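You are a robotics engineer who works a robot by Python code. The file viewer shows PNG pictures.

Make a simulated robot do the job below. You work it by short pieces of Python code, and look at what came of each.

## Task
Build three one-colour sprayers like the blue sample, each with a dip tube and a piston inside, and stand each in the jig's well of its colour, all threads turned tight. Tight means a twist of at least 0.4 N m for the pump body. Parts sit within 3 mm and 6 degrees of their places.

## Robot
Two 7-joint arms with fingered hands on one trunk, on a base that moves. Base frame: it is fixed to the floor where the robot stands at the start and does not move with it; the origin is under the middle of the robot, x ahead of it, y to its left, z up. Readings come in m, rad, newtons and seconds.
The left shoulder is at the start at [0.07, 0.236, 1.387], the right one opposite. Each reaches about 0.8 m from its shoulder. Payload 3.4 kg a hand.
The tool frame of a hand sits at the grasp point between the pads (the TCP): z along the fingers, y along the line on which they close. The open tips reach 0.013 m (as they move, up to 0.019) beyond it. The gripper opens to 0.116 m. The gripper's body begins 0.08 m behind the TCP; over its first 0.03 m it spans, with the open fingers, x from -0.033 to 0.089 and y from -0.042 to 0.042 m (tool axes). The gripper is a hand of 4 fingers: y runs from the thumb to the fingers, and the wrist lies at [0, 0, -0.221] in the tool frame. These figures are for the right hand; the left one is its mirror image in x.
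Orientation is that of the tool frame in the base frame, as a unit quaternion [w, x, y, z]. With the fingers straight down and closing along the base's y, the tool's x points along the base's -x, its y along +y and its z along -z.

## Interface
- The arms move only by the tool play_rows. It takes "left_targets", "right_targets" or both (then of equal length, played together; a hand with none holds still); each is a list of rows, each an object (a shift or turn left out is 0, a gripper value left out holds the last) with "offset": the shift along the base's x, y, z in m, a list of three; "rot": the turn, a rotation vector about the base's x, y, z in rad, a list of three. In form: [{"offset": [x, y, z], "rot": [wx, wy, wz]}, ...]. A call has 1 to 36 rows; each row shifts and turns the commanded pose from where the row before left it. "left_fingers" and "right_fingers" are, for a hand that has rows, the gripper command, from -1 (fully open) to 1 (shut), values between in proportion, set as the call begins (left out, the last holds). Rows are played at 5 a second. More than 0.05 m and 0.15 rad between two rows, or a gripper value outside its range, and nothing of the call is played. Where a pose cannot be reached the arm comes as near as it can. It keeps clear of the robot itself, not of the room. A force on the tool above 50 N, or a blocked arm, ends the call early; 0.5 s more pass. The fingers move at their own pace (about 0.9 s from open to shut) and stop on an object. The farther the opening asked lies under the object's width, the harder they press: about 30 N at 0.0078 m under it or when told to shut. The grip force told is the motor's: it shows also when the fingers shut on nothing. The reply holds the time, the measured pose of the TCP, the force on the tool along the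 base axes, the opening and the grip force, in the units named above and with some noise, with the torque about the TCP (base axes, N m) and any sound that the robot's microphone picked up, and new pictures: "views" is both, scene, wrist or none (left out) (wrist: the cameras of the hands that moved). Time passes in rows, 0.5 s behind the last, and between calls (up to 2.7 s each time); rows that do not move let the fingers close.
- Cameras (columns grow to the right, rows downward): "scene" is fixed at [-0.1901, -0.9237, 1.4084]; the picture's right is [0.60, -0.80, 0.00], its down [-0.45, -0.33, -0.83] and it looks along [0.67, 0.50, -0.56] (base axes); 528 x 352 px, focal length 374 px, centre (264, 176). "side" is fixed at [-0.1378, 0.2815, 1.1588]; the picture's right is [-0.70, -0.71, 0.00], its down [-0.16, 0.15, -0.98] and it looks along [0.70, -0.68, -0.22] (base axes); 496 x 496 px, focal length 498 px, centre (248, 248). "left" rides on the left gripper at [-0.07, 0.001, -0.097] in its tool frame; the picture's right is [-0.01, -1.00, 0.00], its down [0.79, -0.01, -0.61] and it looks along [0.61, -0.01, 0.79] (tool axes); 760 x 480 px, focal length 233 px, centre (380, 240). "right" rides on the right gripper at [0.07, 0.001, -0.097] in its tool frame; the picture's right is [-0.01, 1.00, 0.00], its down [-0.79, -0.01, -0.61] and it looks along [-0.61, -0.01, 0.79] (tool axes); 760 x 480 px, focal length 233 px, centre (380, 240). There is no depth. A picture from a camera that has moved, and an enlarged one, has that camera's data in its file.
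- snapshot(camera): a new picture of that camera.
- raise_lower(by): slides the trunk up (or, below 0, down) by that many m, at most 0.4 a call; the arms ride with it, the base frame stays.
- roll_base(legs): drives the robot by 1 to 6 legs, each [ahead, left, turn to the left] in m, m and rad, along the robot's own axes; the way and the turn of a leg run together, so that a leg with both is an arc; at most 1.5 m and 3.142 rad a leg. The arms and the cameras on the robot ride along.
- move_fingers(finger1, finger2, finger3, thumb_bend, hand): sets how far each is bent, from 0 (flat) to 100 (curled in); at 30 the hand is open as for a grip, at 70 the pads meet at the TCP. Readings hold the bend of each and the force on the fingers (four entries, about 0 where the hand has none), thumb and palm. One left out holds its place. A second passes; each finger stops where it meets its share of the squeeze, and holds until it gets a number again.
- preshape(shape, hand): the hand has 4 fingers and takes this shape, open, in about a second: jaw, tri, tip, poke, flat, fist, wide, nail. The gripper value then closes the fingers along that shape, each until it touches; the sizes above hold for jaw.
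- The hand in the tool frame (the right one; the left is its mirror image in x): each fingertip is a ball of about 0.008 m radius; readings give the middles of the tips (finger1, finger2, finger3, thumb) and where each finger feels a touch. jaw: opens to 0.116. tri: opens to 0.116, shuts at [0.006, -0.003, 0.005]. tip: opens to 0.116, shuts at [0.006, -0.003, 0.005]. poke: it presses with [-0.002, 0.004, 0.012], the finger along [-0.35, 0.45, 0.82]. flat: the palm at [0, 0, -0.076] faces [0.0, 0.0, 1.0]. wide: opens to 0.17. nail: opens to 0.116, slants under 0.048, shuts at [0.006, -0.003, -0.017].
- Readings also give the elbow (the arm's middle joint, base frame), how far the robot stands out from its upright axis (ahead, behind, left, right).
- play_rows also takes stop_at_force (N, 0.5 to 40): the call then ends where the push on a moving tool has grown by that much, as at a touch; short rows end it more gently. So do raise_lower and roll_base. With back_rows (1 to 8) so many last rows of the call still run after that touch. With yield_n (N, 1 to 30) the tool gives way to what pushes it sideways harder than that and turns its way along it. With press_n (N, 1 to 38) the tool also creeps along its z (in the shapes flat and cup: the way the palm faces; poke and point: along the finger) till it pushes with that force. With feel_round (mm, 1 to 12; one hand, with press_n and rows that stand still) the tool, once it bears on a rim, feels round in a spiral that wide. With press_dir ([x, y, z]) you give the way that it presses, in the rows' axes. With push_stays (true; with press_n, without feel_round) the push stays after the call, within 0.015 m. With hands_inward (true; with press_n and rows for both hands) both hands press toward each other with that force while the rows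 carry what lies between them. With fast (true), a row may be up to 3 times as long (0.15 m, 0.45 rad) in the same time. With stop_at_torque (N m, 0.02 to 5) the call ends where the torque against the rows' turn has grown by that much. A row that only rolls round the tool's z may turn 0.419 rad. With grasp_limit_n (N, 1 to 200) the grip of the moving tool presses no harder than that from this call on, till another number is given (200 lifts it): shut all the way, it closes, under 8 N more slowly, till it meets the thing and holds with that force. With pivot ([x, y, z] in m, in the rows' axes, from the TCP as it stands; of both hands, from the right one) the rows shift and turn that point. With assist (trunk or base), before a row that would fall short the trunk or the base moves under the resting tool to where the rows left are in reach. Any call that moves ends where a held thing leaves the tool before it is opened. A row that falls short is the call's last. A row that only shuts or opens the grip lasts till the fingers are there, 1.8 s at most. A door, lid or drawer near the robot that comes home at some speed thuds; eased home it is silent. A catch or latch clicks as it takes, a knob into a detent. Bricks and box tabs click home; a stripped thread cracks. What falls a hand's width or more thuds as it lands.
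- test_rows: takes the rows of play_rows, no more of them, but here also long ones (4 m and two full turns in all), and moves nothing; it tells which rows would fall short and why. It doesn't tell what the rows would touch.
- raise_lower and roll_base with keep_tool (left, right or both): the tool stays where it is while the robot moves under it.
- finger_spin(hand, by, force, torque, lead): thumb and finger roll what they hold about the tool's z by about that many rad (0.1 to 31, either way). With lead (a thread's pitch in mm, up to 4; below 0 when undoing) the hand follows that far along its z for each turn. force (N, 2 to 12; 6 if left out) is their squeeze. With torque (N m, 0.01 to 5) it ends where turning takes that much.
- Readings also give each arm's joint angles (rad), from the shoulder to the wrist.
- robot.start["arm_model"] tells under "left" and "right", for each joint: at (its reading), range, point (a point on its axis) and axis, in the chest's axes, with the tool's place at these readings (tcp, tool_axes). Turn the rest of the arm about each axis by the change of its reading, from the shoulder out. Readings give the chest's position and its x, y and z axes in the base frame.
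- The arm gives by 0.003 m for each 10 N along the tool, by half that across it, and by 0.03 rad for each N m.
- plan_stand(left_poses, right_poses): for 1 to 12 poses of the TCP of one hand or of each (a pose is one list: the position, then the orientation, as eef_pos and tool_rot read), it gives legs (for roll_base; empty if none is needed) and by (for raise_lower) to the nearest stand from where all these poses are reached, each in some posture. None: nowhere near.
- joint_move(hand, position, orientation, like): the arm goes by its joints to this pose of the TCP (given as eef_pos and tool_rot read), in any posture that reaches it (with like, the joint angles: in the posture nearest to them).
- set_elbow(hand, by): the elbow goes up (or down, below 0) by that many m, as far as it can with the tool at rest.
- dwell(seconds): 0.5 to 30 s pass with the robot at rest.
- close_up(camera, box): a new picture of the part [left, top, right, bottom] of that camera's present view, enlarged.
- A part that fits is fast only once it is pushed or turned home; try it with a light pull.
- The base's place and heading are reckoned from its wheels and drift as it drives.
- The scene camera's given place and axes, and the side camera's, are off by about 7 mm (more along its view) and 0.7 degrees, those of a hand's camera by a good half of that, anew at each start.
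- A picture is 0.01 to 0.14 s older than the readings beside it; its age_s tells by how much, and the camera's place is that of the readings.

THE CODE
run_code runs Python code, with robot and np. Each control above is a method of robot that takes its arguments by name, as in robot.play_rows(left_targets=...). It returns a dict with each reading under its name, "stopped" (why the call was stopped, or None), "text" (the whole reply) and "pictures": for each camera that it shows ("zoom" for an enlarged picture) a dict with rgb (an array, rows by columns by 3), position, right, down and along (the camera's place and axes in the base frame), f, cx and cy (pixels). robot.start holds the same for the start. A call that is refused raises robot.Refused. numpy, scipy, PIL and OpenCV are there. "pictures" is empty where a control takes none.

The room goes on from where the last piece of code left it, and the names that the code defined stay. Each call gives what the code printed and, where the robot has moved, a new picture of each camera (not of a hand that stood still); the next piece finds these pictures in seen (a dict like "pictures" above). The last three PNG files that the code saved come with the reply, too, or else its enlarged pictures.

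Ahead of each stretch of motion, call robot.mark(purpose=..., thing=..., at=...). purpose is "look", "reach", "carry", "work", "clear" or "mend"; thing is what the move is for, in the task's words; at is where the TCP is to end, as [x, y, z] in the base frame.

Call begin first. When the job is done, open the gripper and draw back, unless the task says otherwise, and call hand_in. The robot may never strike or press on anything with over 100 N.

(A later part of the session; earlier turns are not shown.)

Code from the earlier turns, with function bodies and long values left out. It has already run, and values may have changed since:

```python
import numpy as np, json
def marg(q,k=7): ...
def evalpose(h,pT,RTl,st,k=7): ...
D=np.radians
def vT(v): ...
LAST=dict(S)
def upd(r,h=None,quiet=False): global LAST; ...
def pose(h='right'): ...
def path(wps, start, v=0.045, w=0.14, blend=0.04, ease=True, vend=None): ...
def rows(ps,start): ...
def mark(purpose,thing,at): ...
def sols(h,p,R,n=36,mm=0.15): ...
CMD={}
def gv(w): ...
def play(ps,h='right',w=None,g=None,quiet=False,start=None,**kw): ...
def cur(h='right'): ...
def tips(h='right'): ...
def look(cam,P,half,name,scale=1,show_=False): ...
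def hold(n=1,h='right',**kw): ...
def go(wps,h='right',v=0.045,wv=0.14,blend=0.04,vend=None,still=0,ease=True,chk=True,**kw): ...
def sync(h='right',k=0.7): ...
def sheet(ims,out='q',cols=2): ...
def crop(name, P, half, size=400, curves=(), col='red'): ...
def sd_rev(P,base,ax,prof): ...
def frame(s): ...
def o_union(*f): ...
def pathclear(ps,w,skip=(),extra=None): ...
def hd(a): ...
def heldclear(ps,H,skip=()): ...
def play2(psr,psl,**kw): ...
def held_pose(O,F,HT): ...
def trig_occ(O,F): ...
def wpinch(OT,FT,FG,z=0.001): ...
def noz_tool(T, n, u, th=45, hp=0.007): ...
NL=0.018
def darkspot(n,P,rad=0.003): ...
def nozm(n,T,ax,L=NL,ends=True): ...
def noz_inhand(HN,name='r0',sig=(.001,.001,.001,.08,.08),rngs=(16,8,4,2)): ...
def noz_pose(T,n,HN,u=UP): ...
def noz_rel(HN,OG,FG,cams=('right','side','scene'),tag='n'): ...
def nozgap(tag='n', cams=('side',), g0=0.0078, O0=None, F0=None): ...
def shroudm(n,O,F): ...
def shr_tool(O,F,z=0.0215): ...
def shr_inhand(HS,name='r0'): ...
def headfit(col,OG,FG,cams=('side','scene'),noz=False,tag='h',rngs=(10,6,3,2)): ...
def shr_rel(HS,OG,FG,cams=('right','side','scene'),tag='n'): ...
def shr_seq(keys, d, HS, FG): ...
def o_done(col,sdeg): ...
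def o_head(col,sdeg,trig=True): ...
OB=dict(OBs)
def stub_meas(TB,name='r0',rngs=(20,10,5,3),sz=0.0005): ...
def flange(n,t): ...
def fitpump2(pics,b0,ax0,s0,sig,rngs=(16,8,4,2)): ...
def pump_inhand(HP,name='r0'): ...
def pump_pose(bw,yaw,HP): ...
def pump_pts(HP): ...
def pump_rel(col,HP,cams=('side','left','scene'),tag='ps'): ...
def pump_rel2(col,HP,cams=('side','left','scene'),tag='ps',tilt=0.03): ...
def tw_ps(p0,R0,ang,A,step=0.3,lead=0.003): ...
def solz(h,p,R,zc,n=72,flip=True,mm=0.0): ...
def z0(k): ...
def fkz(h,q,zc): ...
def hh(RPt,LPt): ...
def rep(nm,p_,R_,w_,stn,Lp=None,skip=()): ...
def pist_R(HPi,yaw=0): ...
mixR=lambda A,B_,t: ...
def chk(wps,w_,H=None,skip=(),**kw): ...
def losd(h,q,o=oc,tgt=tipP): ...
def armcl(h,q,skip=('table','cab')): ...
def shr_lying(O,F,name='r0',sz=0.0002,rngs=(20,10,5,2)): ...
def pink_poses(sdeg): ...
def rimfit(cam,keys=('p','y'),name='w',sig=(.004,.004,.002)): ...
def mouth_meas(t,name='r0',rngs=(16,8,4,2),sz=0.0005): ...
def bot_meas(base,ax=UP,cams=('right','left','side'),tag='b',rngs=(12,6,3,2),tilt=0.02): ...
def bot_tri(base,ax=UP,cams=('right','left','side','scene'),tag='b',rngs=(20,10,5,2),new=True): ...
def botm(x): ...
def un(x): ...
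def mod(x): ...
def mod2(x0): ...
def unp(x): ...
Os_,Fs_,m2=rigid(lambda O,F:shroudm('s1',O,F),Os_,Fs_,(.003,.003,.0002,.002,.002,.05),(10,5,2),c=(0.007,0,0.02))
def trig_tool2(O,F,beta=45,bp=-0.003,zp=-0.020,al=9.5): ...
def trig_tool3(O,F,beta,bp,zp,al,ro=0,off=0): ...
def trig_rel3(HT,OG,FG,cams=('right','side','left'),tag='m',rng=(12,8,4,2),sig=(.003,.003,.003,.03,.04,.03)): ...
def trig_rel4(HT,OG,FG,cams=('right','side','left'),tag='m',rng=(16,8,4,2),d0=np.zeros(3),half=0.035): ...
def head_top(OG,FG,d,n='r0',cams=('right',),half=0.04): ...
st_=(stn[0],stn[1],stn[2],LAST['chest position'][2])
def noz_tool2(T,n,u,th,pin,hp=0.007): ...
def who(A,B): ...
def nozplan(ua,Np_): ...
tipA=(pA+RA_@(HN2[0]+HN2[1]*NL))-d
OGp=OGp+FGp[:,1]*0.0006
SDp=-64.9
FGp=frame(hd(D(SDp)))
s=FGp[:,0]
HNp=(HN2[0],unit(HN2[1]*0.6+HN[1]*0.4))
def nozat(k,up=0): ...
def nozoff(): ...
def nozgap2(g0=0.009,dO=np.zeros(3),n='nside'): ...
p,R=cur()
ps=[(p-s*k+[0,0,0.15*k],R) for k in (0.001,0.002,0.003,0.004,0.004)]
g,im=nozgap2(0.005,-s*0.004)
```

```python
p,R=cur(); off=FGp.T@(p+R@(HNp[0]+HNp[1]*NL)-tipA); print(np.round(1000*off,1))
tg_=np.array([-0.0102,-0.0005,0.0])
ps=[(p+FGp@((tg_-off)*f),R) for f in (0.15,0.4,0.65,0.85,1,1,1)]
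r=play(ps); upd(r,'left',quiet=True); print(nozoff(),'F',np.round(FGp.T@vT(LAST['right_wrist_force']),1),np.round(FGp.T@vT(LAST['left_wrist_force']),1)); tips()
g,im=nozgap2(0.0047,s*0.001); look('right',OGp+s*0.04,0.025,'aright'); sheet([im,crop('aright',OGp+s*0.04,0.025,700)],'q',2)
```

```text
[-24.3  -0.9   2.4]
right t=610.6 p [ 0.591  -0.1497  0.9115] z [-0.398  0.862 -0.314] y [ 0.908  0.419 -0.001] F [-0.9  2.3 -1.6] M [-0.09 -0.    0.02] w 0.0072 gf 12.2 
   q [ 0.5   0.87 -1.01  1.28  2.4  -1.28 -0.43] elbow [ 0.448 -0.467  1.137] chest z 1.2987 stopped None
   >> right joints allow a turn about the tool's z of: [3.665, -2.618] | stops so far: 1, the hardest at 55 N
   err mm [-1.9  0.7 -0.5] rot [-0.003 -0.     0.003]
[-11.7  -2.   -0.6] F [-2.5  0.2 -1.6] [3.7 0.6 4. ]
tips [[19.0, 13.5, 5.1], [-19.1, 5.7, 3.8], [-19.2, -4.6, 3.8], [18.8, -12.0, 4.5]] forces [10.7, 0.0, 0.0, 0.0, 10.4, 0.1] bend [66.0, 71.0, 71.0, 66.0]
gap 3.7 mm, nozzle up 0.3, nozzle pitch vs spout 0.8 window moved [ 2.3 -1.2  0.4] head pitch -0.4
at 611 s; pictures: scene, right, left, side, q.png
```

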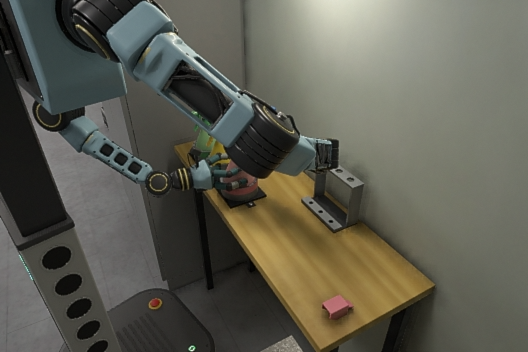

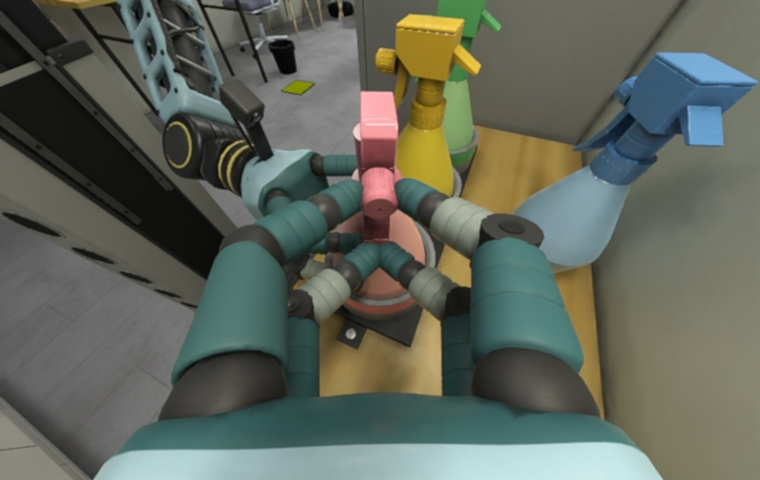

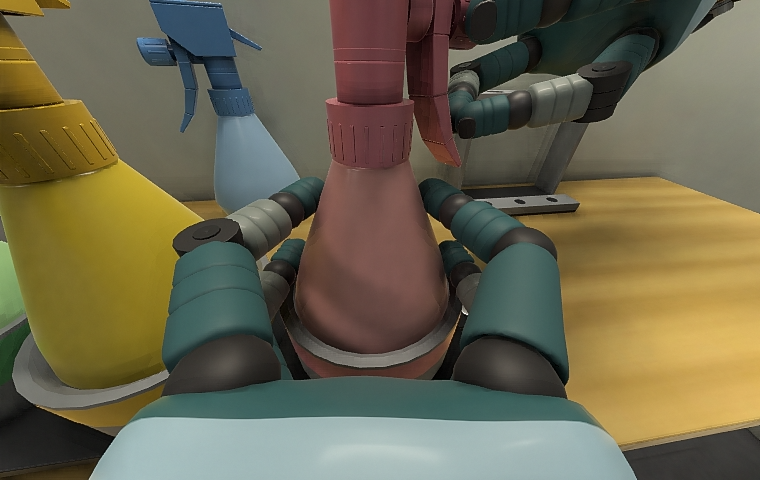

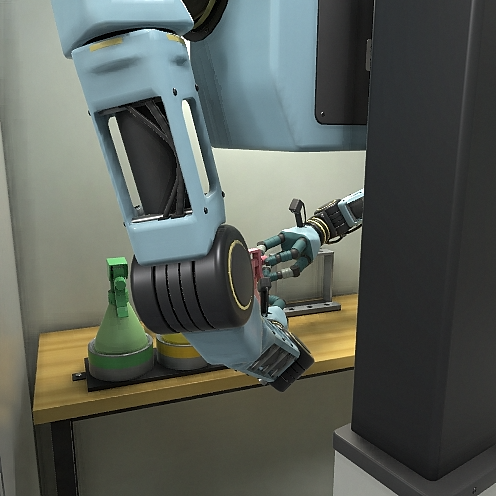

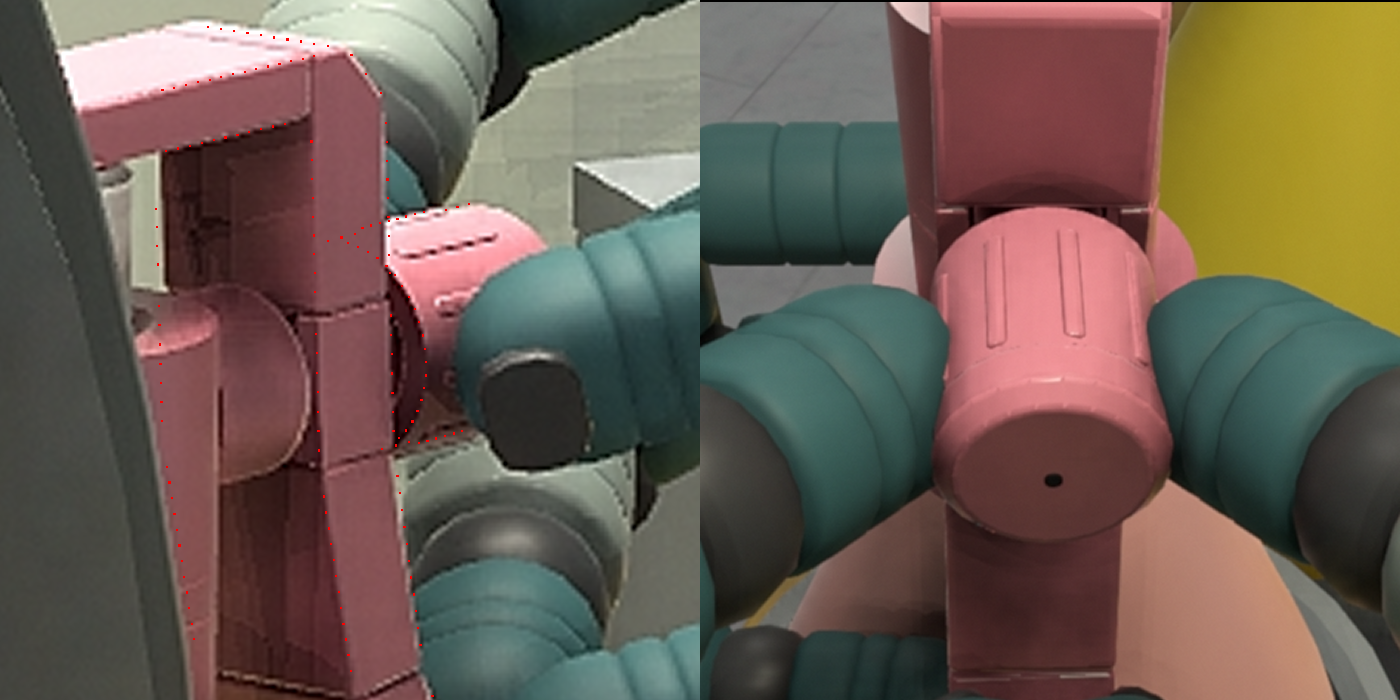

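```python
p,R=cur(); p1=p-s*0.0028+FGp[:,1]*0.001+[0,0,0.0005]; mark('clear','nozzle',p1+s*0.04)
r=play2([(p1,R)]*2,[cur('left')]*2,right_fingers=gv(0.028),left_fingers=1,grasp_limit_n=4); tips(); tips('left')
assert max(LAST['right_finger forces'])<0.6
sync(); p,R=cur()
OB['pbot']=o_union(o_head('p',SDp),lambda P:sd_rev(P,OGp,s,[(0,.0084),(.05,.0084)]))
Os_=Os_+[0.0018,0,0]
psr,Rsr=shr_tool(Os_,Fs_); hov=psr+[0,0,0.045]
wps=[(p+s*0.04,R),(np.array([0.60,-0.36,0.875]),mixR(R,Rsr,0.6)),(hov+[0,0.01,0.015],Rsr),(hov,Rsr)]
ps=chk(wps,0.039,blend=[0.02,0.06,0.02,0.01],w=0.148); print([np.round(evalpose('right',a,b_,st_)[1],2).tolist() for a,b_ in ps[::3]]); rep('grasp',psr,Rsr,0.039,st_)
print([pathclear([q],0.039) for q in ps[:4]])
```

```text
right t=611.7 p [ 0.5923 -0.1476  0.912 ] z [-0.394  0.865 -0.311] y [0.91  0.415 0.001] F [0.4 0.8 0. ] M [ 0.01 -0.03  0.  ] w 0.0293 gf 0.0 
   q [ 0.5   0.87 -1.01  1.28  2.4  -1.28 -0.42] elbow [ 0.448 -0.465  1.134] chest z 1.2987 stopped None
   >> left joints allow a turn about the tool's z of: [0.0, -2.269] | right joints allow a turn about the tool's z of: [3.665, -2.618] | stops so far: 1, the hardest at 55 N
left t=611.7 p [ 0.5679 -0.1024  0.8469] z [ 0.991 -0.133 -0.001] y [ 0.133  0.991 -0.   ] F [ 1.1 -0.3  2.6] M [ 0.02 -0.04  0.04] w 0.0524 gf 4.6 
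   q [-0.15 -0.12 -0.87  1.    0.69  0.8   0.83] elbow [0.172 0.096 1.033] chest z 1.2987 stopped None
   >> left joints allow a turn about the tool's z of: [0.0, -2.269] | right joints allow a turn about the tool's z of: [3.665, -2.618] | stops so far: 1, the hardest at 55 N
tips [[19.2, 22.7, 5.1], [-19.5, 20.6, 4.5], [-19.8, -21.1, 4.1], [19.1, -23.6, 3.6]] forces [0.1, 0.0, 0.0, 0.0, 0.0, 0.0] bend [60.0, 61.0, 61.0, 59.0]
tips [[-19.2, 32.0, 4.8], [18.8, 47.1, 5.3], [19.2, -43.1, 4.2], [-19.1, -27.5, 4.9]] forces [4.1, 3.2, 3.9, 0.0, 3.3, 0.0] bend [54.0, 43.0, 46.0, 56.0]
15 hand {'pbot': 13} held None left 19
[0.56, 0.56, 0.57, 0.6, 0.63, 0.67, 0.72, 0.76, 0.79, 0.83, 0.67, 0.63, 0.85, 0.88, 0.86]
every row is in reach
[[0.43, 0.83, -0.86, 1.21, 2.3, -1.38, -0.41], [0.93, 1.04, -1.58, 1.2, -0.65, 1.33, 2.39], [0.94, 1.2, -1.53, 1.37, 2.12, -1.28, -0.87], [0.24, 1.41, -0.82, 1.58, 1.71, -1.18, -1.04], [-0.02, 1.71, -0.91, 1.66, 1.72, -0.65, -1.33]]
grasp [ 0.556 -0.571  0.788] {'table': 14, 'psh': 3} L None 0.76 [ 0.48  1.52 -1.47  1.44  1.69 -0.58 -1.44]
[{'pbot': 13}, {}, {}, {}]
at 612 s; pictures: scene, right, left, side
```

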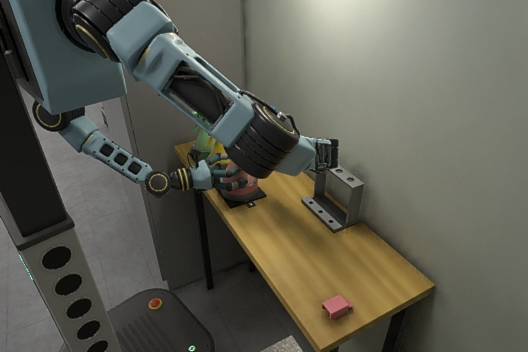

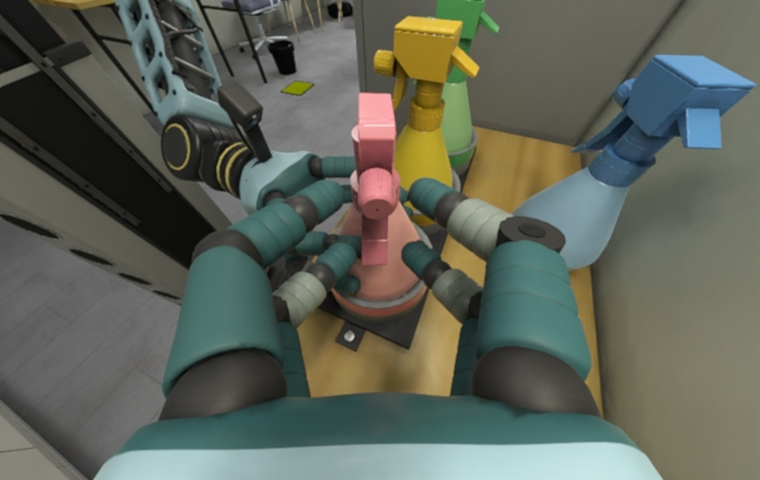

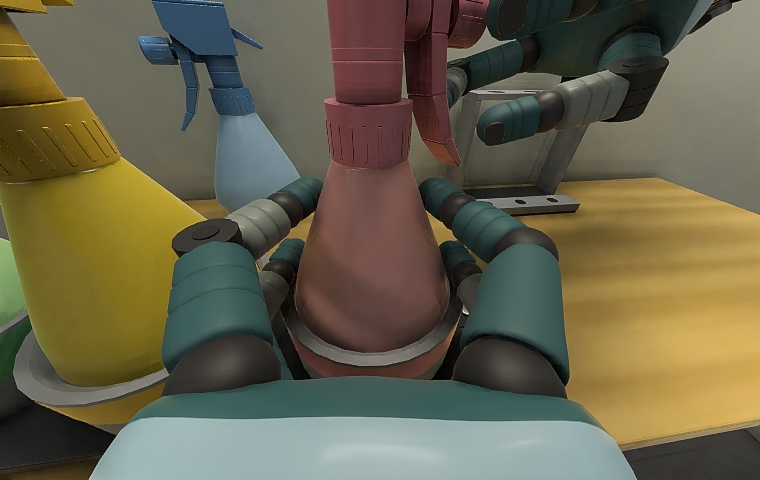

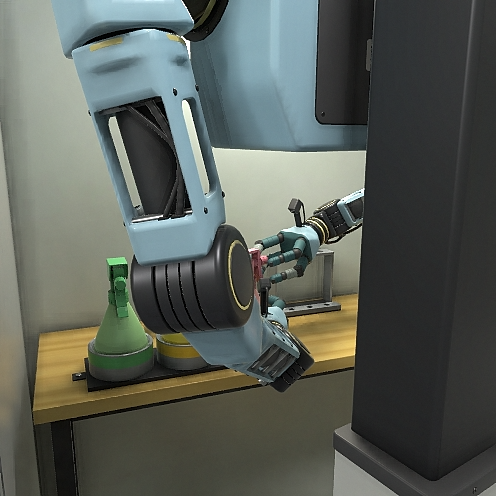

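```python
for nm,pp in (('hover',psr+[0,0,0.035]),('pick',psr)):
    print(nm)
    for q,e in sols('right',pp,Rsr,24,0.15): print('  ',np.round(q,2),np.round(e,3),round(marg(q),2))
hov=psr+[0,0,0.036]
wps=[(p+s*0.04,R),(np.array([0.61,-0.36,0.86]),mixR(R,Rsr,0.6)),(hov+[0.01,0.04,0.004],Rsr),(hov,Rsr)]
ps1=chk(wps,0.039,blend=[0.02,0.06,0.02,0.01],w=0.148)
HS_=(Rsr.T@(Os_-psr),Rsr.T@Fs_); ph,Rh=held_pose(OGp+[0,0,0.031],FGp,HS_)
w3=[(psr+[0.005,0.01,0.02],Rsr),(np.array([0.62,-0.36,0.84]),mixR(Rsr,Rh,0.35)),(np.array([0.615,-0.22,0.93]),mixR(Rsr,Rh,0.8)),(ph+s*0.02+[0,0,0.012],Rh),(ph,Rh)]
ps3=path(w3,(psr,Rsr),blend=[0.015,0.05,0.04,0.015,0.01],w=0.148)
print(len(ps3),pathclear(ps3,0.03,('psh','table')),[np.round(evalpose('right',a,b_,st_)[1],2).tolist() for a,b_ in ps3[::3]],[round(float(evalpose('right',a,b_,st_)[0]),2) for a,b_ in ps3[::2]])
allp=ps1[::2]+[ps1[-1],(psr,Rsr)]+ps3[::2]+[ps3[-1]]; print(len(allp),robot.test_rows(right_targets=rows(allp,cur()))['text'])
```

```text
hover
   [-1.    1.97 -0.34  1.56  2.42 -0.3  -1.77] [ 0.454 -0.528  1.328] 0.16
   [-1.    1.97 -0.34  1.56 -0.73  0.3   1.37] [ 0.454 -0.528  1.328] 0.16
   [-0.78  1.79 -0.36  1.56  1.96 -0.44 -1.49] [ 0.415 -0.551  1.314] 0.37
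   [-0.78  1.79 -0.36  1.56 -1.18  0.44  1.65] [ 0.415 -0.551  1.314] 0.37
   [ 0.19  1.63 -1.15  1.56  1.69 -0.61 -1.4 ] [ 0.377 -0.567  1.291] 0.93
   [ 0.19  1.63 -1.15  1.56 -1.45  0.61  1.74] [ 0.377 -0.567  1.291] 0.93
   [-0.92  1.22  0.33  1.56  1.32 -0.96 -1.44] [ 0.31  -0.568  1.224] 0.23
   [-0.92  1.22  0.33  1.56 -1.82  0.96  1.71] [ 0.31  -0.568  1.224] 0.23
   [-0.77  1.04  0.37  1.56  1.16 -1.12 -1.5 ] [ 0.286 -0.554  1.186] 0.38
   [-0.77  1.04  0.37  1.56 -1.98  1.12  1.64] [ 0.286 -0.554  1.186] 0.38
   [-0.64  0.86  0.44  1.56  0.99 -1.28 -1.59] [ 0.272 -0.532  1.147] 0.51
   [-0.64  0.86  0.44  1.56 -2.15  1.28  1.55] [ 0.272 -0.532  1.147] 0.51
   [-0.51  0.69  0.53  1.56  0.82 -1.42 -1.7 ] [ 0.266 -0.502  1.11 ] 0.59
   [-0.51  0.69  0.53  1.56 -2.32  1.42  1.44] [ 0.266 -0.502  1.11 ] 0.54
   [-0.39  0.53  0.63  1.56  0.64 -1.53 -1.83] [ 0.272 -0.467  1.078] 0.47
   [-0.39  0.53  0.63  1.56 -2.5   1.53  1.31] [ 0.272 -0.467  1.078] 0.36
   [-0.25  0.38  0.75  1.56  0.44 -1.62 -1.98] [ 0.286 -0.429  1.054] 0.38
   [-0.25  0.38  0.75  1.56 -2.7   1.62  1.16] [ 0.286 -0.429  1.054] 0.17
   [-0.1   0.25  0.88  1.56  0.24 -1.68 -2.15] [ 0.31  -0.391  1.038] 0.33
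   [ 0.06  0.13  1.03  1.56  0.02 -1.7  -2.32] [ 0.341 -0.355  1.032] 0.3
   [ 0.23  0.05  1.19  1.56 -0.2  -1.69 -2.5 ] [ 0.377 -0.325  1.036] 0.32
   [ 0.42 -0.01  1.36  1.56 -0.41 -1.64 -2.66] [ 0.415 -0.301  1.05 ] 0.34
   [ 0.61 -0.03  1.54  1.56 -0.61 -1.55 -2.82] [ 0.454 -0.285  1.073] 0.19
   [ 0.61 -0.03  1.54  1.56  2.53  1.55  0.33] [ 0.454 -0.285  1.073] 0.33
   [ 0.8  -0.02  1.73  1.56  2.35  1.44  0.19] [ 0.49  -0.279  1.104] 0.38
   [0.99 0.03 1.9  1.56 2.18 1.3  0.08] [ 0.521 -0.284  1.14 ] 0.43
   [ 1.16  0.11  2.07  1.56  2.01  1.15 -0.02] [ 0.544 -0.298  1.179] 0.5
   [ 1.33  0.21  2.22  1.56  1.85  0.99 -0.09] [ 0.559 -0.32   1.218] 0.35
   [ 1.48  0.34  2.36  1.56  1.68  0.82 -0.13] [ 0.564 -0.35   1.254] 0.21
pick
   [ 0.52  1.52 -1.51  1.44  1.68 -0.58 -1.43] [ 0.385 -0.562  1.262] 1.04
   [ 0.52  1.52 -1.51  1.44 -1.46  0.58  1.72] [ 0.385 -0.562  1.262] 1.04
   [-0.64  1.38 -0.16  1.44  1.48 -0.74 -1.42] [ 0.35  -0.566  1.235] 0.51
   [-0.64  1.38 -0.16  1.44 -1.67  0.74  1.72] [ 0.35  -0.566  1.235] 0.51
   [-0.68  1.19  0.06  1.44  1.3  -0.91 -1.46] [ 0.321 -0.561  1.203] 0.47
   [-0.68  1.19  0.06  1.44 -1.84  0.91  1.68] [ 0.321 -0.561  1.203] 0.47
   [-0.63  1.01  0.2   1.44  1.13 -1.06 -1.53] [ 0.297 -0.546  1.168] 0.53
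   [-0.63  1.01  0.2   1.44 -2.01  1.06  1.61] [ 0.297 -0.546  1.168] 0.53
   [-0.55  0.84  0.33  1.44  0.97 -1.2  -1.62] [ 0.282 -0.524  1.134] 0.6
   [-0.55  0.84  0.33  1.44 -2.17  1.2   1.52] [ 0.282 -0.524  1.134] 0.6
   [-0.45  0.67  0.45  1.44  0.8  -1.33 -1.73] [ 0.276 -0.495  1.101] 0.68
   [-0.45  0.67  0.45  1.44 -2.35  1.33  1.41] [ 0.276 -0.495  1.101] 0.52
   [-0.35  0.51  0.58  1.44  0.62 -1.44 -1.86] [ 0.279 -0.461  1.073] 0.57
   [-0.35  0.51  0.58  1.44 -2.53  1.44  1.28] [ 0.279 -0.461  1.073] 0.34
   [-0.22  0.37  0.72  1.44  0.42 -1.52 -2.  ] [ 0.292 -0.425  1.051] 0.49
   [-0.09  0.24  0.87  1.44  0.22 -1.57 -2.16] [ 0.313 -0.389  1.037] 0.44
   [ 0.06  0.14  1.03  1.44  0.02 -1.59 -2.32] [ 0.341 -0.356  1.032] 0.42
   [ 0.22  0.06  1.2   1.44 -0.19 -1.58 -2.48] [ 0.375 -0.327  1.036] 0.43
   [ 0.4   0.01  1.38  1.44 -0.39 -1.53 -2.64] [ 0.411 -0.306  1.048] 0.36
   [ 0.58 -0.01  1.57  1.44 -0.58 -1.45 -2.79] [ 0.448 -0.292  1.069] 0.21
   [ 0.58 -0.01  1.57  1.44  2.56  1.45  0.35] [ 0.448 -0.292  1.069] 0.3
   [0.76 0.01 1.76 1.44 2.38 1.35 0.22] [ 0.482 -0.288  1.096] 0.41
   [0.93 0.06 1.95 1.44 2.21 1.23 0.11] [ 0.512 -0.293  1.128] 0.46
   [1.09 0.14 2.12 1.44 2.04 1.09 0.02] [ 0.536 -0.308  1.162] 0.45
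   [ 1.24  0.25  2.28  1.44  1.87  0.93 -0.06] [ 0.551 -0.33   1.196] 0.28
16 hand {'psh': 20, 'pbot': 12} held None left 19
[0.56, 0.56, 0.55, 0.57, 0.59, 0.61, 0.65, 0.69, 0.74, 0.79, 0.84, 0.79, 0.59, 0.78, 0.86, 0.85]
every row is in reach
18 {'pbot': 18} [[-0.47, 0.68, 0.46, 1.5, 0.8, -1.36, -1.7], [-0.24, 1.38, -0.44, 1.73, 1.22, -0.95, -1.37], [1.09, 1.29, -1.76, 1.83, 1.23, -0.98, -1.42], [0.86, 1.2, -1.37, 1.95, 1.15, -1.23, -1.71], [1.2, 1.06, -1.63, 2.01, 1.24, -1.31, -1.93], [1.75, 0.75, -2.04, 2.07, 1.52, -1.2, -2.02]] [0.64, 0.84, 0.74, 0.69, 0.6, 0.54, 0.5, 0.45, 0.46]
20 every row is in reach
right fingertips at the last pose, as now bent (base frame): [[0.459, -0.353, 0.981], [0.459, -0.315, 0.981], [0.501, -0.314, 0.982], [0.504, -0.352, 0.982]]
at 612 s; pictures: scene, side
```

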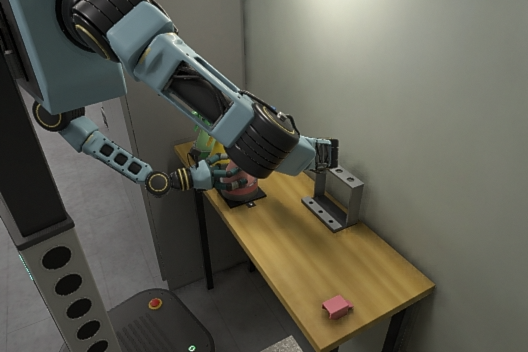

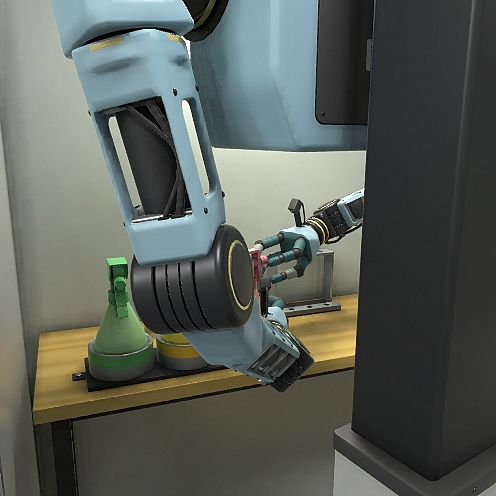

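```python
mark('reach','shroud',psr)
r=go(wps,blend=[0.02,0.06,0.02,0.01],wv=0.148,w=0.039); sync()
Os2_,Fs2_=shr_lying(Os_,Fs_); print(Os2_,np.degrees(np.arctan2(Fs2_[1,0],Fs2_[0,0])))
```

```text
right t=615.4 p [ 0.5577 -0.5707  0.825 ] z [ 0.004  0.001 -1.   ] y [0.029 1.    0.001] F [-0.   0.3  0.1] M [-0.03 -0.03  0.05] w 0.0392 gf 0.0 
   q [ 0.3   1.64 -1.26  1.58  1.67 -0.62 -1.39] elbow [ 0.377 -0.567  1.295] chest z 1.2998 stopped None
   >> right joints allow a turn about the tool's z of: [4.363, -1.571] | stops so far: 1, the hardest at 55 N
   err mm [1.6 0.4 0.9] rot [ 0.001 -0.004  0.006]
fit [-1.  -0.2 -0. ] [-0.   0.   0.3] [] inliers 0.44
[ 0.5623 -0.5715  0.7615] 178.278396422198
at 615 s; pictures: scene, right, left, side, r0.png
```

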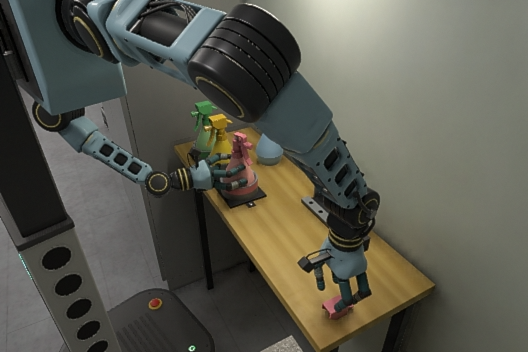

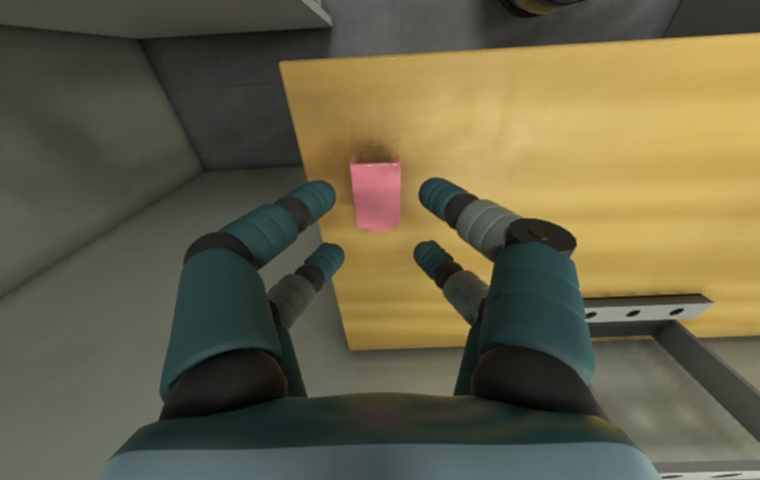

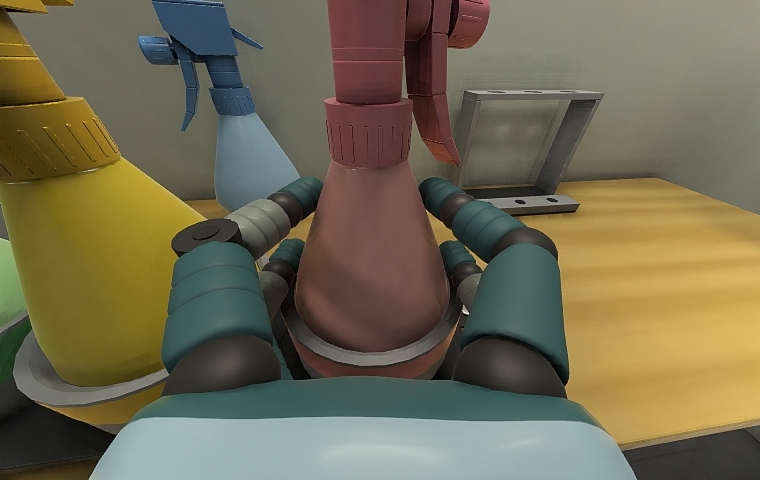

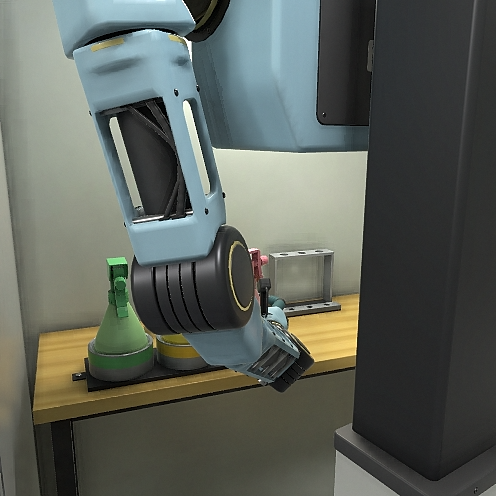

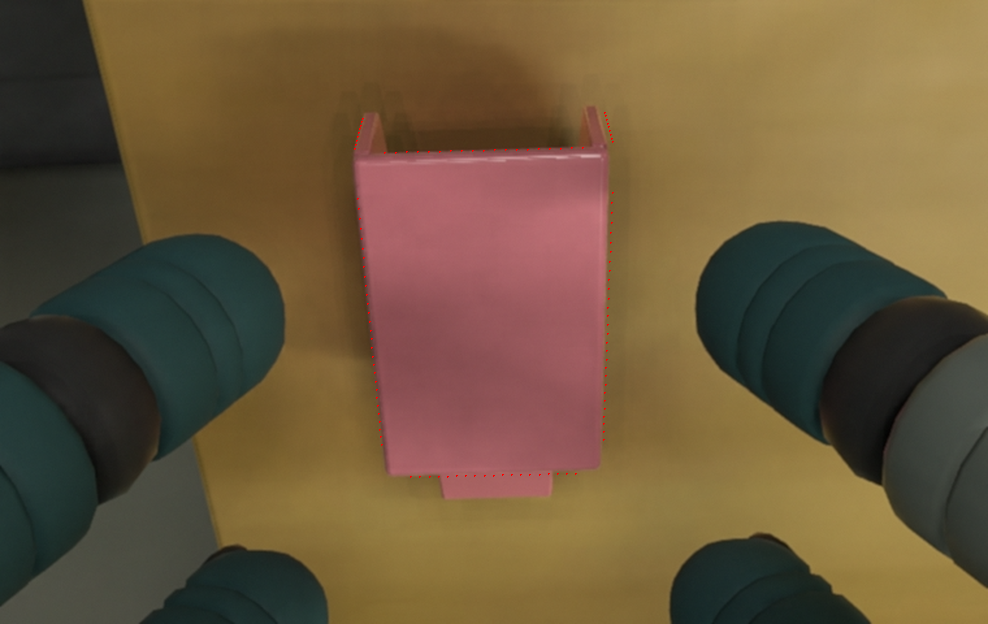

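```python
Oh,Fh=headfit('p',OGp,FGp,cams=('scene',),noz=True)
Os2_=Os2_+[0,-0.0002,0]; psr,Rsr=shr_tool(Os2_,Fs2_)
r=go([(psr+[0,0,0.022],Rsr),(psr,Rsr)],v=0.016,blend=0.005,still=1); sync()
Os3_,Fs3_=shr_lying(Os2_,Fs2_,rngs=(10,5,2)); p,R=pose()
print('tips in shroud frame',np.round(1000*((p+np.array(LAST['right_fingertips'])@R.T)-Os3_)@Fs3_,1).tolist())
look('scene',Os3_+[0,0,0.015],0.05,'s0'); sheet([crop('s0',Os3_+[0,0,0.015],0.05,600,[C for _,C in shroudm('s0',Os3_,Fs3_)])],'q',1)
```

```text
fit [-0.  -0.1  0.2] [ 0.3  1.  -0.7] [] inliers 0.66
head rel well [  0.4   1.5 160.9] axis [ 0.017 -0.005  1.   ] spout -65.6
right t=616.8 p [ 0.5562 -0.5732  0.7869] z [ 0.002  0.    -1.   ] y [0.031 1.    0.   ] F [ 0.7  0.2 -0.1] M [0.03 0.   0.01] w 0.0392 gf 0.0 
   q [ 0.28  1.52 -1.27  1.46  1.66 -0.58 -1.42] elbow [ 0.38  -0.563  1.263] chest z 1.2998 stopped None
   >> right joints allow a turn about the tool's z of: [4.363, -1.571] | stops so far: 1, the hardest at 55 N
   err mm [ 1.2 -1.8 -1.1] rot [ 0.001 -0.002 -0.001]
fit [ 2.2  0.2 -0. ] [-0.  -0.   0.2] [] inliers 0.67
tips in shroud frame [[27.2, -24.6, 20.2], [-11.4, -25.2, 20.8], [-10.5, 29.8, 21.7], [27.0, 29.2, 21.4]]
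at 617 s; pictures: scene, right, side, hq.png, r0.png, q.png
```

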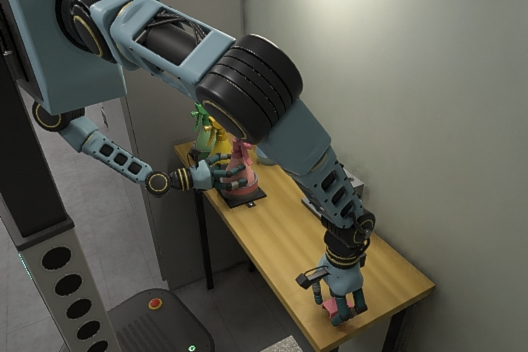

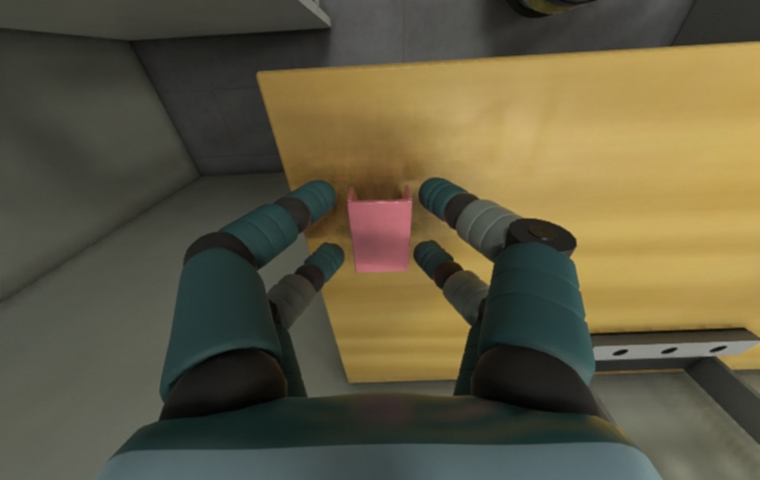

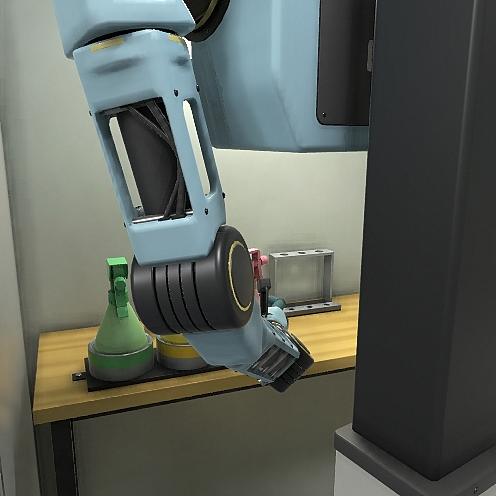

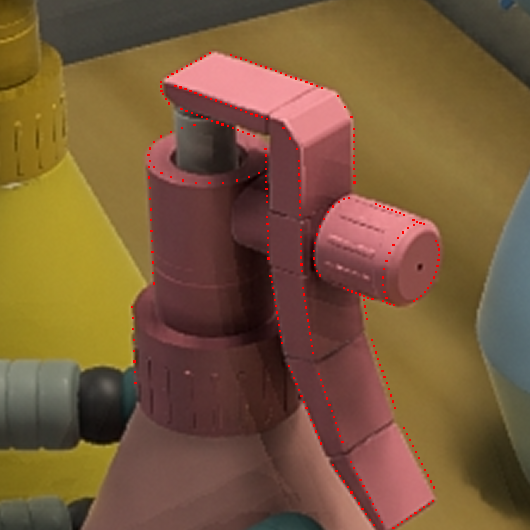

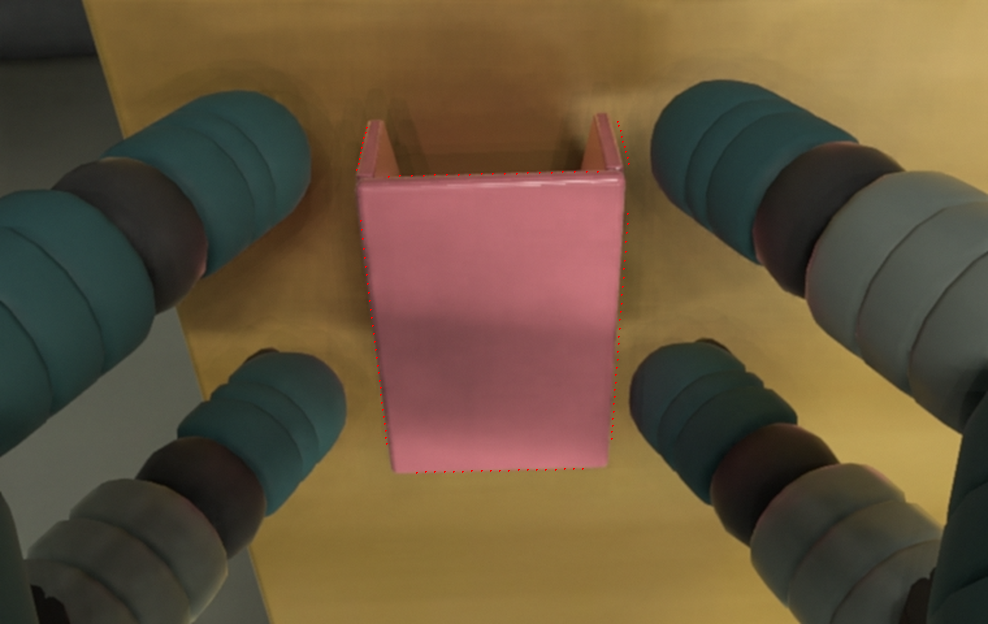

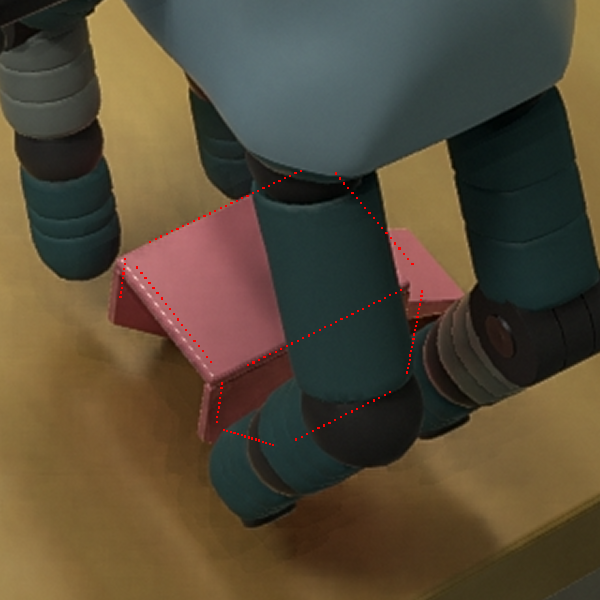

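```python
pm_,_=pose(); p,R=cur(); p1=pm_+Fs3_@[-0.0008,-0.0022,0.0005]
play([(p1,R)]*2,g=1,grasp_limit_n=9,quiet=True); hold(1); tips(); sync()
p,R=cur(); HS=(R.T@(Os3_-p),R.T@Fs3_); HS[0][1]=0; HS=shr_inhand(HS); print(np.round(HS[0],4),np.round(HS[1],3)); print('tips in shroud frame',np.round(1000*(np.array(LAST['right_fingertips'])-HS[0])@HS[1],1).tolist())
```

```text
right t=618.0 p [ 0.5551 -0.5711  0.7877] z [ 0.004  0.001 -1.   ] y [0.031 1.    0.001] F [ 0.4 -0.  -0.7] M [ 0.    0.   -0.01] w 0.0273 gf 9.0 
   q [ 0.28  1.52 -1.27  1.46  1.65 -0.58 -1.4 ] elbow [ 0.381 -0.562  1.263] chest z 1.2998 stopped None
   >> right joints allow a turn about the tool's z of: [4.363, -1.571] | stops so far: 1, the hardest at 55 N
   err mm [-2.  -0.1  0.3] rot [ 0.001 -0.003 -0.001]
tips [[19.3, 19.0, 5.0], [-18.8, 18.8, 4.1], [-18.8, -20.5, 3.9], [18.4, -20.6, 4.6]] forces [7.8, 7.4, 7.3, 0.1, 7.9, 0.0] bend [62.0, 62.0, 61.0, 60.0]
fit [-0.   0.7 -0.7] [-0.1 -0.5 -0.5] [] inliers 0.85
[-0.0086 -0.0007  0.0269] [[ 1.     0.005 -0.01 ]
 [ 0.005 -1.    -0.002]
 [-0.01   0.002 -1.   ]]
tips in shroud frame [[28.2, -19.6, 21.6], [-9.8, -19.6, 22.9], [-10.0, 19.7, 23.1], [27.1, 20.0, 22.1]]
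at 618 s; pictures: scene, right, left, side, r0.png
```

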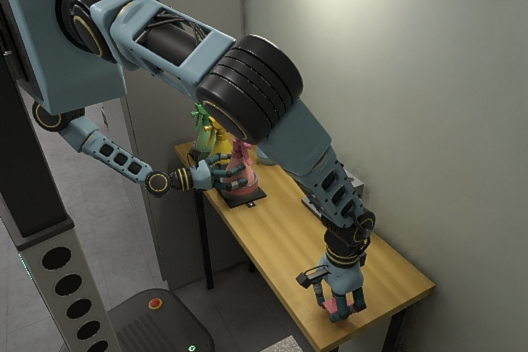

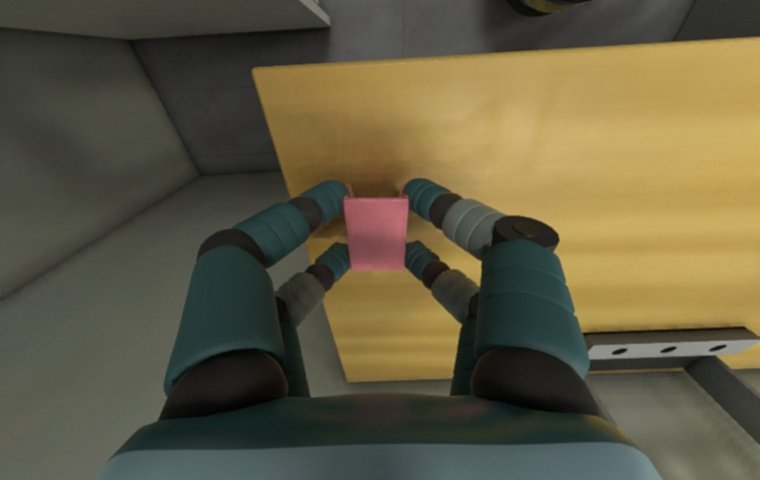

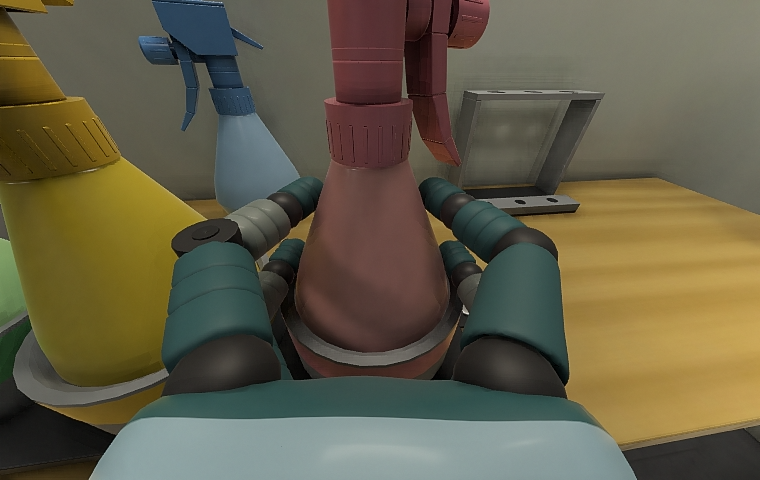

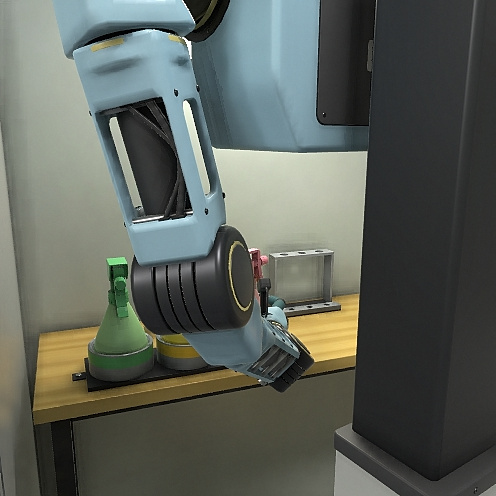

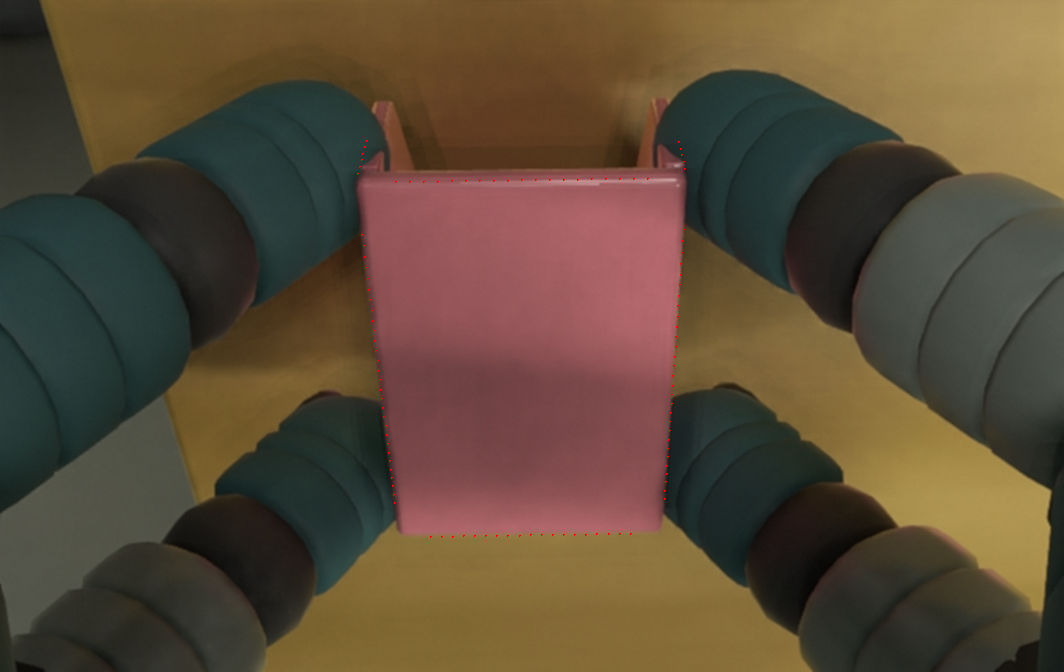

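```python
OB.pop('psh',None); SDp=-65.1; FGp=frame(hd(D(SDp))); s=FGp[:,0]; p,R=cur()
ph,Rh=held_pose(OGp+[0,0,0.033],FGp,HS)
Hs_=np.array([[*(HS[0]+HS[1]@[a,l,z]),0.001] for a in(-0.036,-0.0145,0.005,0.029) for l in(-.0145,.0145) for z in(0 if a<0.01 else 0.016,0.029)])
w3=[(p+[0.005,0.012,0.018],R),(np.array([0.62,-0.36,0.84]),mixR(R,Rh,0.35)),(np.array([0.615,-0.235,0.945]),mixR(R,Rh,0.8)),(ph+s*0.02+[0,0,0.012],Rh),(ph,Rh)]
bl_=[0.015,0.05,0.04,0.015,0.01]
ps=chk(w3,0.03,Hs_,blend=bl_,w=0.148,vend=[0.12,0.3,0.6]); print([heldclear([q],Hs_) for q in ps])
```

```text
18 hand {'table': 27, 'pbot': 25} held {'table': 12, 'pbot': 8} left 80
[0.65, 0.62, 0.84, 0.78, 0.74, 0.71, 0.68, 0.62, 0.58, 0.54, 0.51, 0.48, 0.46, 0.43, 0.43, 0.44, 0.46, 0.46]
every row is in reach
[{'table': 12}, {'table': 22}, {'table': 28}, {}, {}, {}, {}, {}, {}, {}, {}, {}, {'pbot': 28}, {'pbot': 11}, {'pbot': 10}, {'pbot': 16}, {'pbot': 11}, {'pbot': 8}]
at 618 s; pictures: scene, side
```

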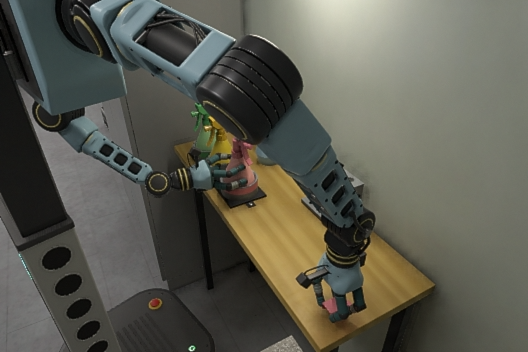

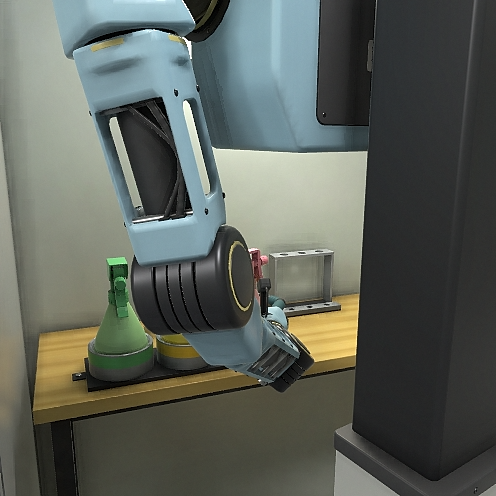

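```python
w3[2]=(np.array([0.615,-0.235,0.968]),w3[2][1]); w3[3]=(ph+s*0.02+[0,0,0.014],Rh)
ps=chk(w3,0.03,Hs_,blend=bl_,w=0.148,vend=[0.12,0.3,0.6]); print([heldclear([q],Hs_) for q in ps][-7:])
mark('carry','shroud',held_pose(OGp,FGp,HS)[0])
r=go(w3,blend=bl_,wv=0.148,vend=[0.12,0.3,0.6],still=1); sync(); tips()
HS=shr_inhand(HS); print(np.round(HS[0],4),np.round(HS[1],3)); d=shr_rel(HS,OGp,FGp)
```

```text
18 hand {'table': 27, 'pbot': 25} held {'table': 12, 'pbot': 8} left 83
[0.65, 0.62, 0.84, 0.78, 0.74, 0.71, 0.67, 0.61, 0.56, 0.51, 0.48, 0.45, 0.43, 0.42, 0.43, 0.44, 0.46, 0.46]
every row is in reach
[{}, {'pbot': 30}, {'pbot': 14}, {'pbot': 15}, {'pbot': 17}, {'pbot': 11}, {'pbot': 8}]
right t=622.2 p [ 0.5729 -0.1067  0.9865] z [-0.005  0.01  -1.   ] y [-0.904 -0.428 -0.   ] F [-0.3  0.1 -0.1] M [-0.04  0.01 -0.02] w 0.0271 gf 9.5 
   q [ 0.99  0.71 -1.25  2.06  1.16 -1.68 -2.09] elbow [ 0.526 -0.407  1.184] chest z 1.2984 stopped None
   >> right joints allow a turn about the tool's z of: [5.236, -0.873] | stops so far: 1, the hardest at 55 N
   err mm [-1.1  2.6 -1.8] rot [0.001 0.002 0.002]
tips [[19.3, 19.0, 5.0], [-18.8, 18.8, 4.1], [-18.8, -20.5, 3.9], [18.4, -20.6, 4.6]] forces [7.8, 7.3, 7.1, 0.0, 7.9, 0.1] bend [62.0, 62.0, 61.0, 60.0]
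fit [-0.1 -0.  -0.1] [ 0.1 -0.2 -0. ] [] inliers 0.87
[-0.0086 -0.0007  0.027 ] [[ 1.     0.005 -0.012]
 [ 0.005 -1.     0.001]
 [-0.012 -0.001 -1.   ]]
right head [-0.3  0.3] shroud [0. 0.] rel [ 0.3 14.2] [0.02 1.   0.  ] [-0.92  0.02  0.4 ]
side head [1.8 0.7] shroud [1.9 1.1] rel [-1.4 30.7] [ 0.7  -0.72  0.  ] [0.18 0.17 0.97]
scene head [-0.  -0.2] shroud [ 2.3 -0.3] rel [ 0.8 28.5] [0.76 0.65 0.  ] [-0.31  0.36  0.88]
shroud - home (forward,left,up) [-0.9  0.9 31.8] res [ 0.6 -0.7  0.1  0.2 -0.9  0.1] turn [ 0.1 -0.1  0. ]
at 622 s; pictures: scene, right, left, side, r0.png, q.png
```

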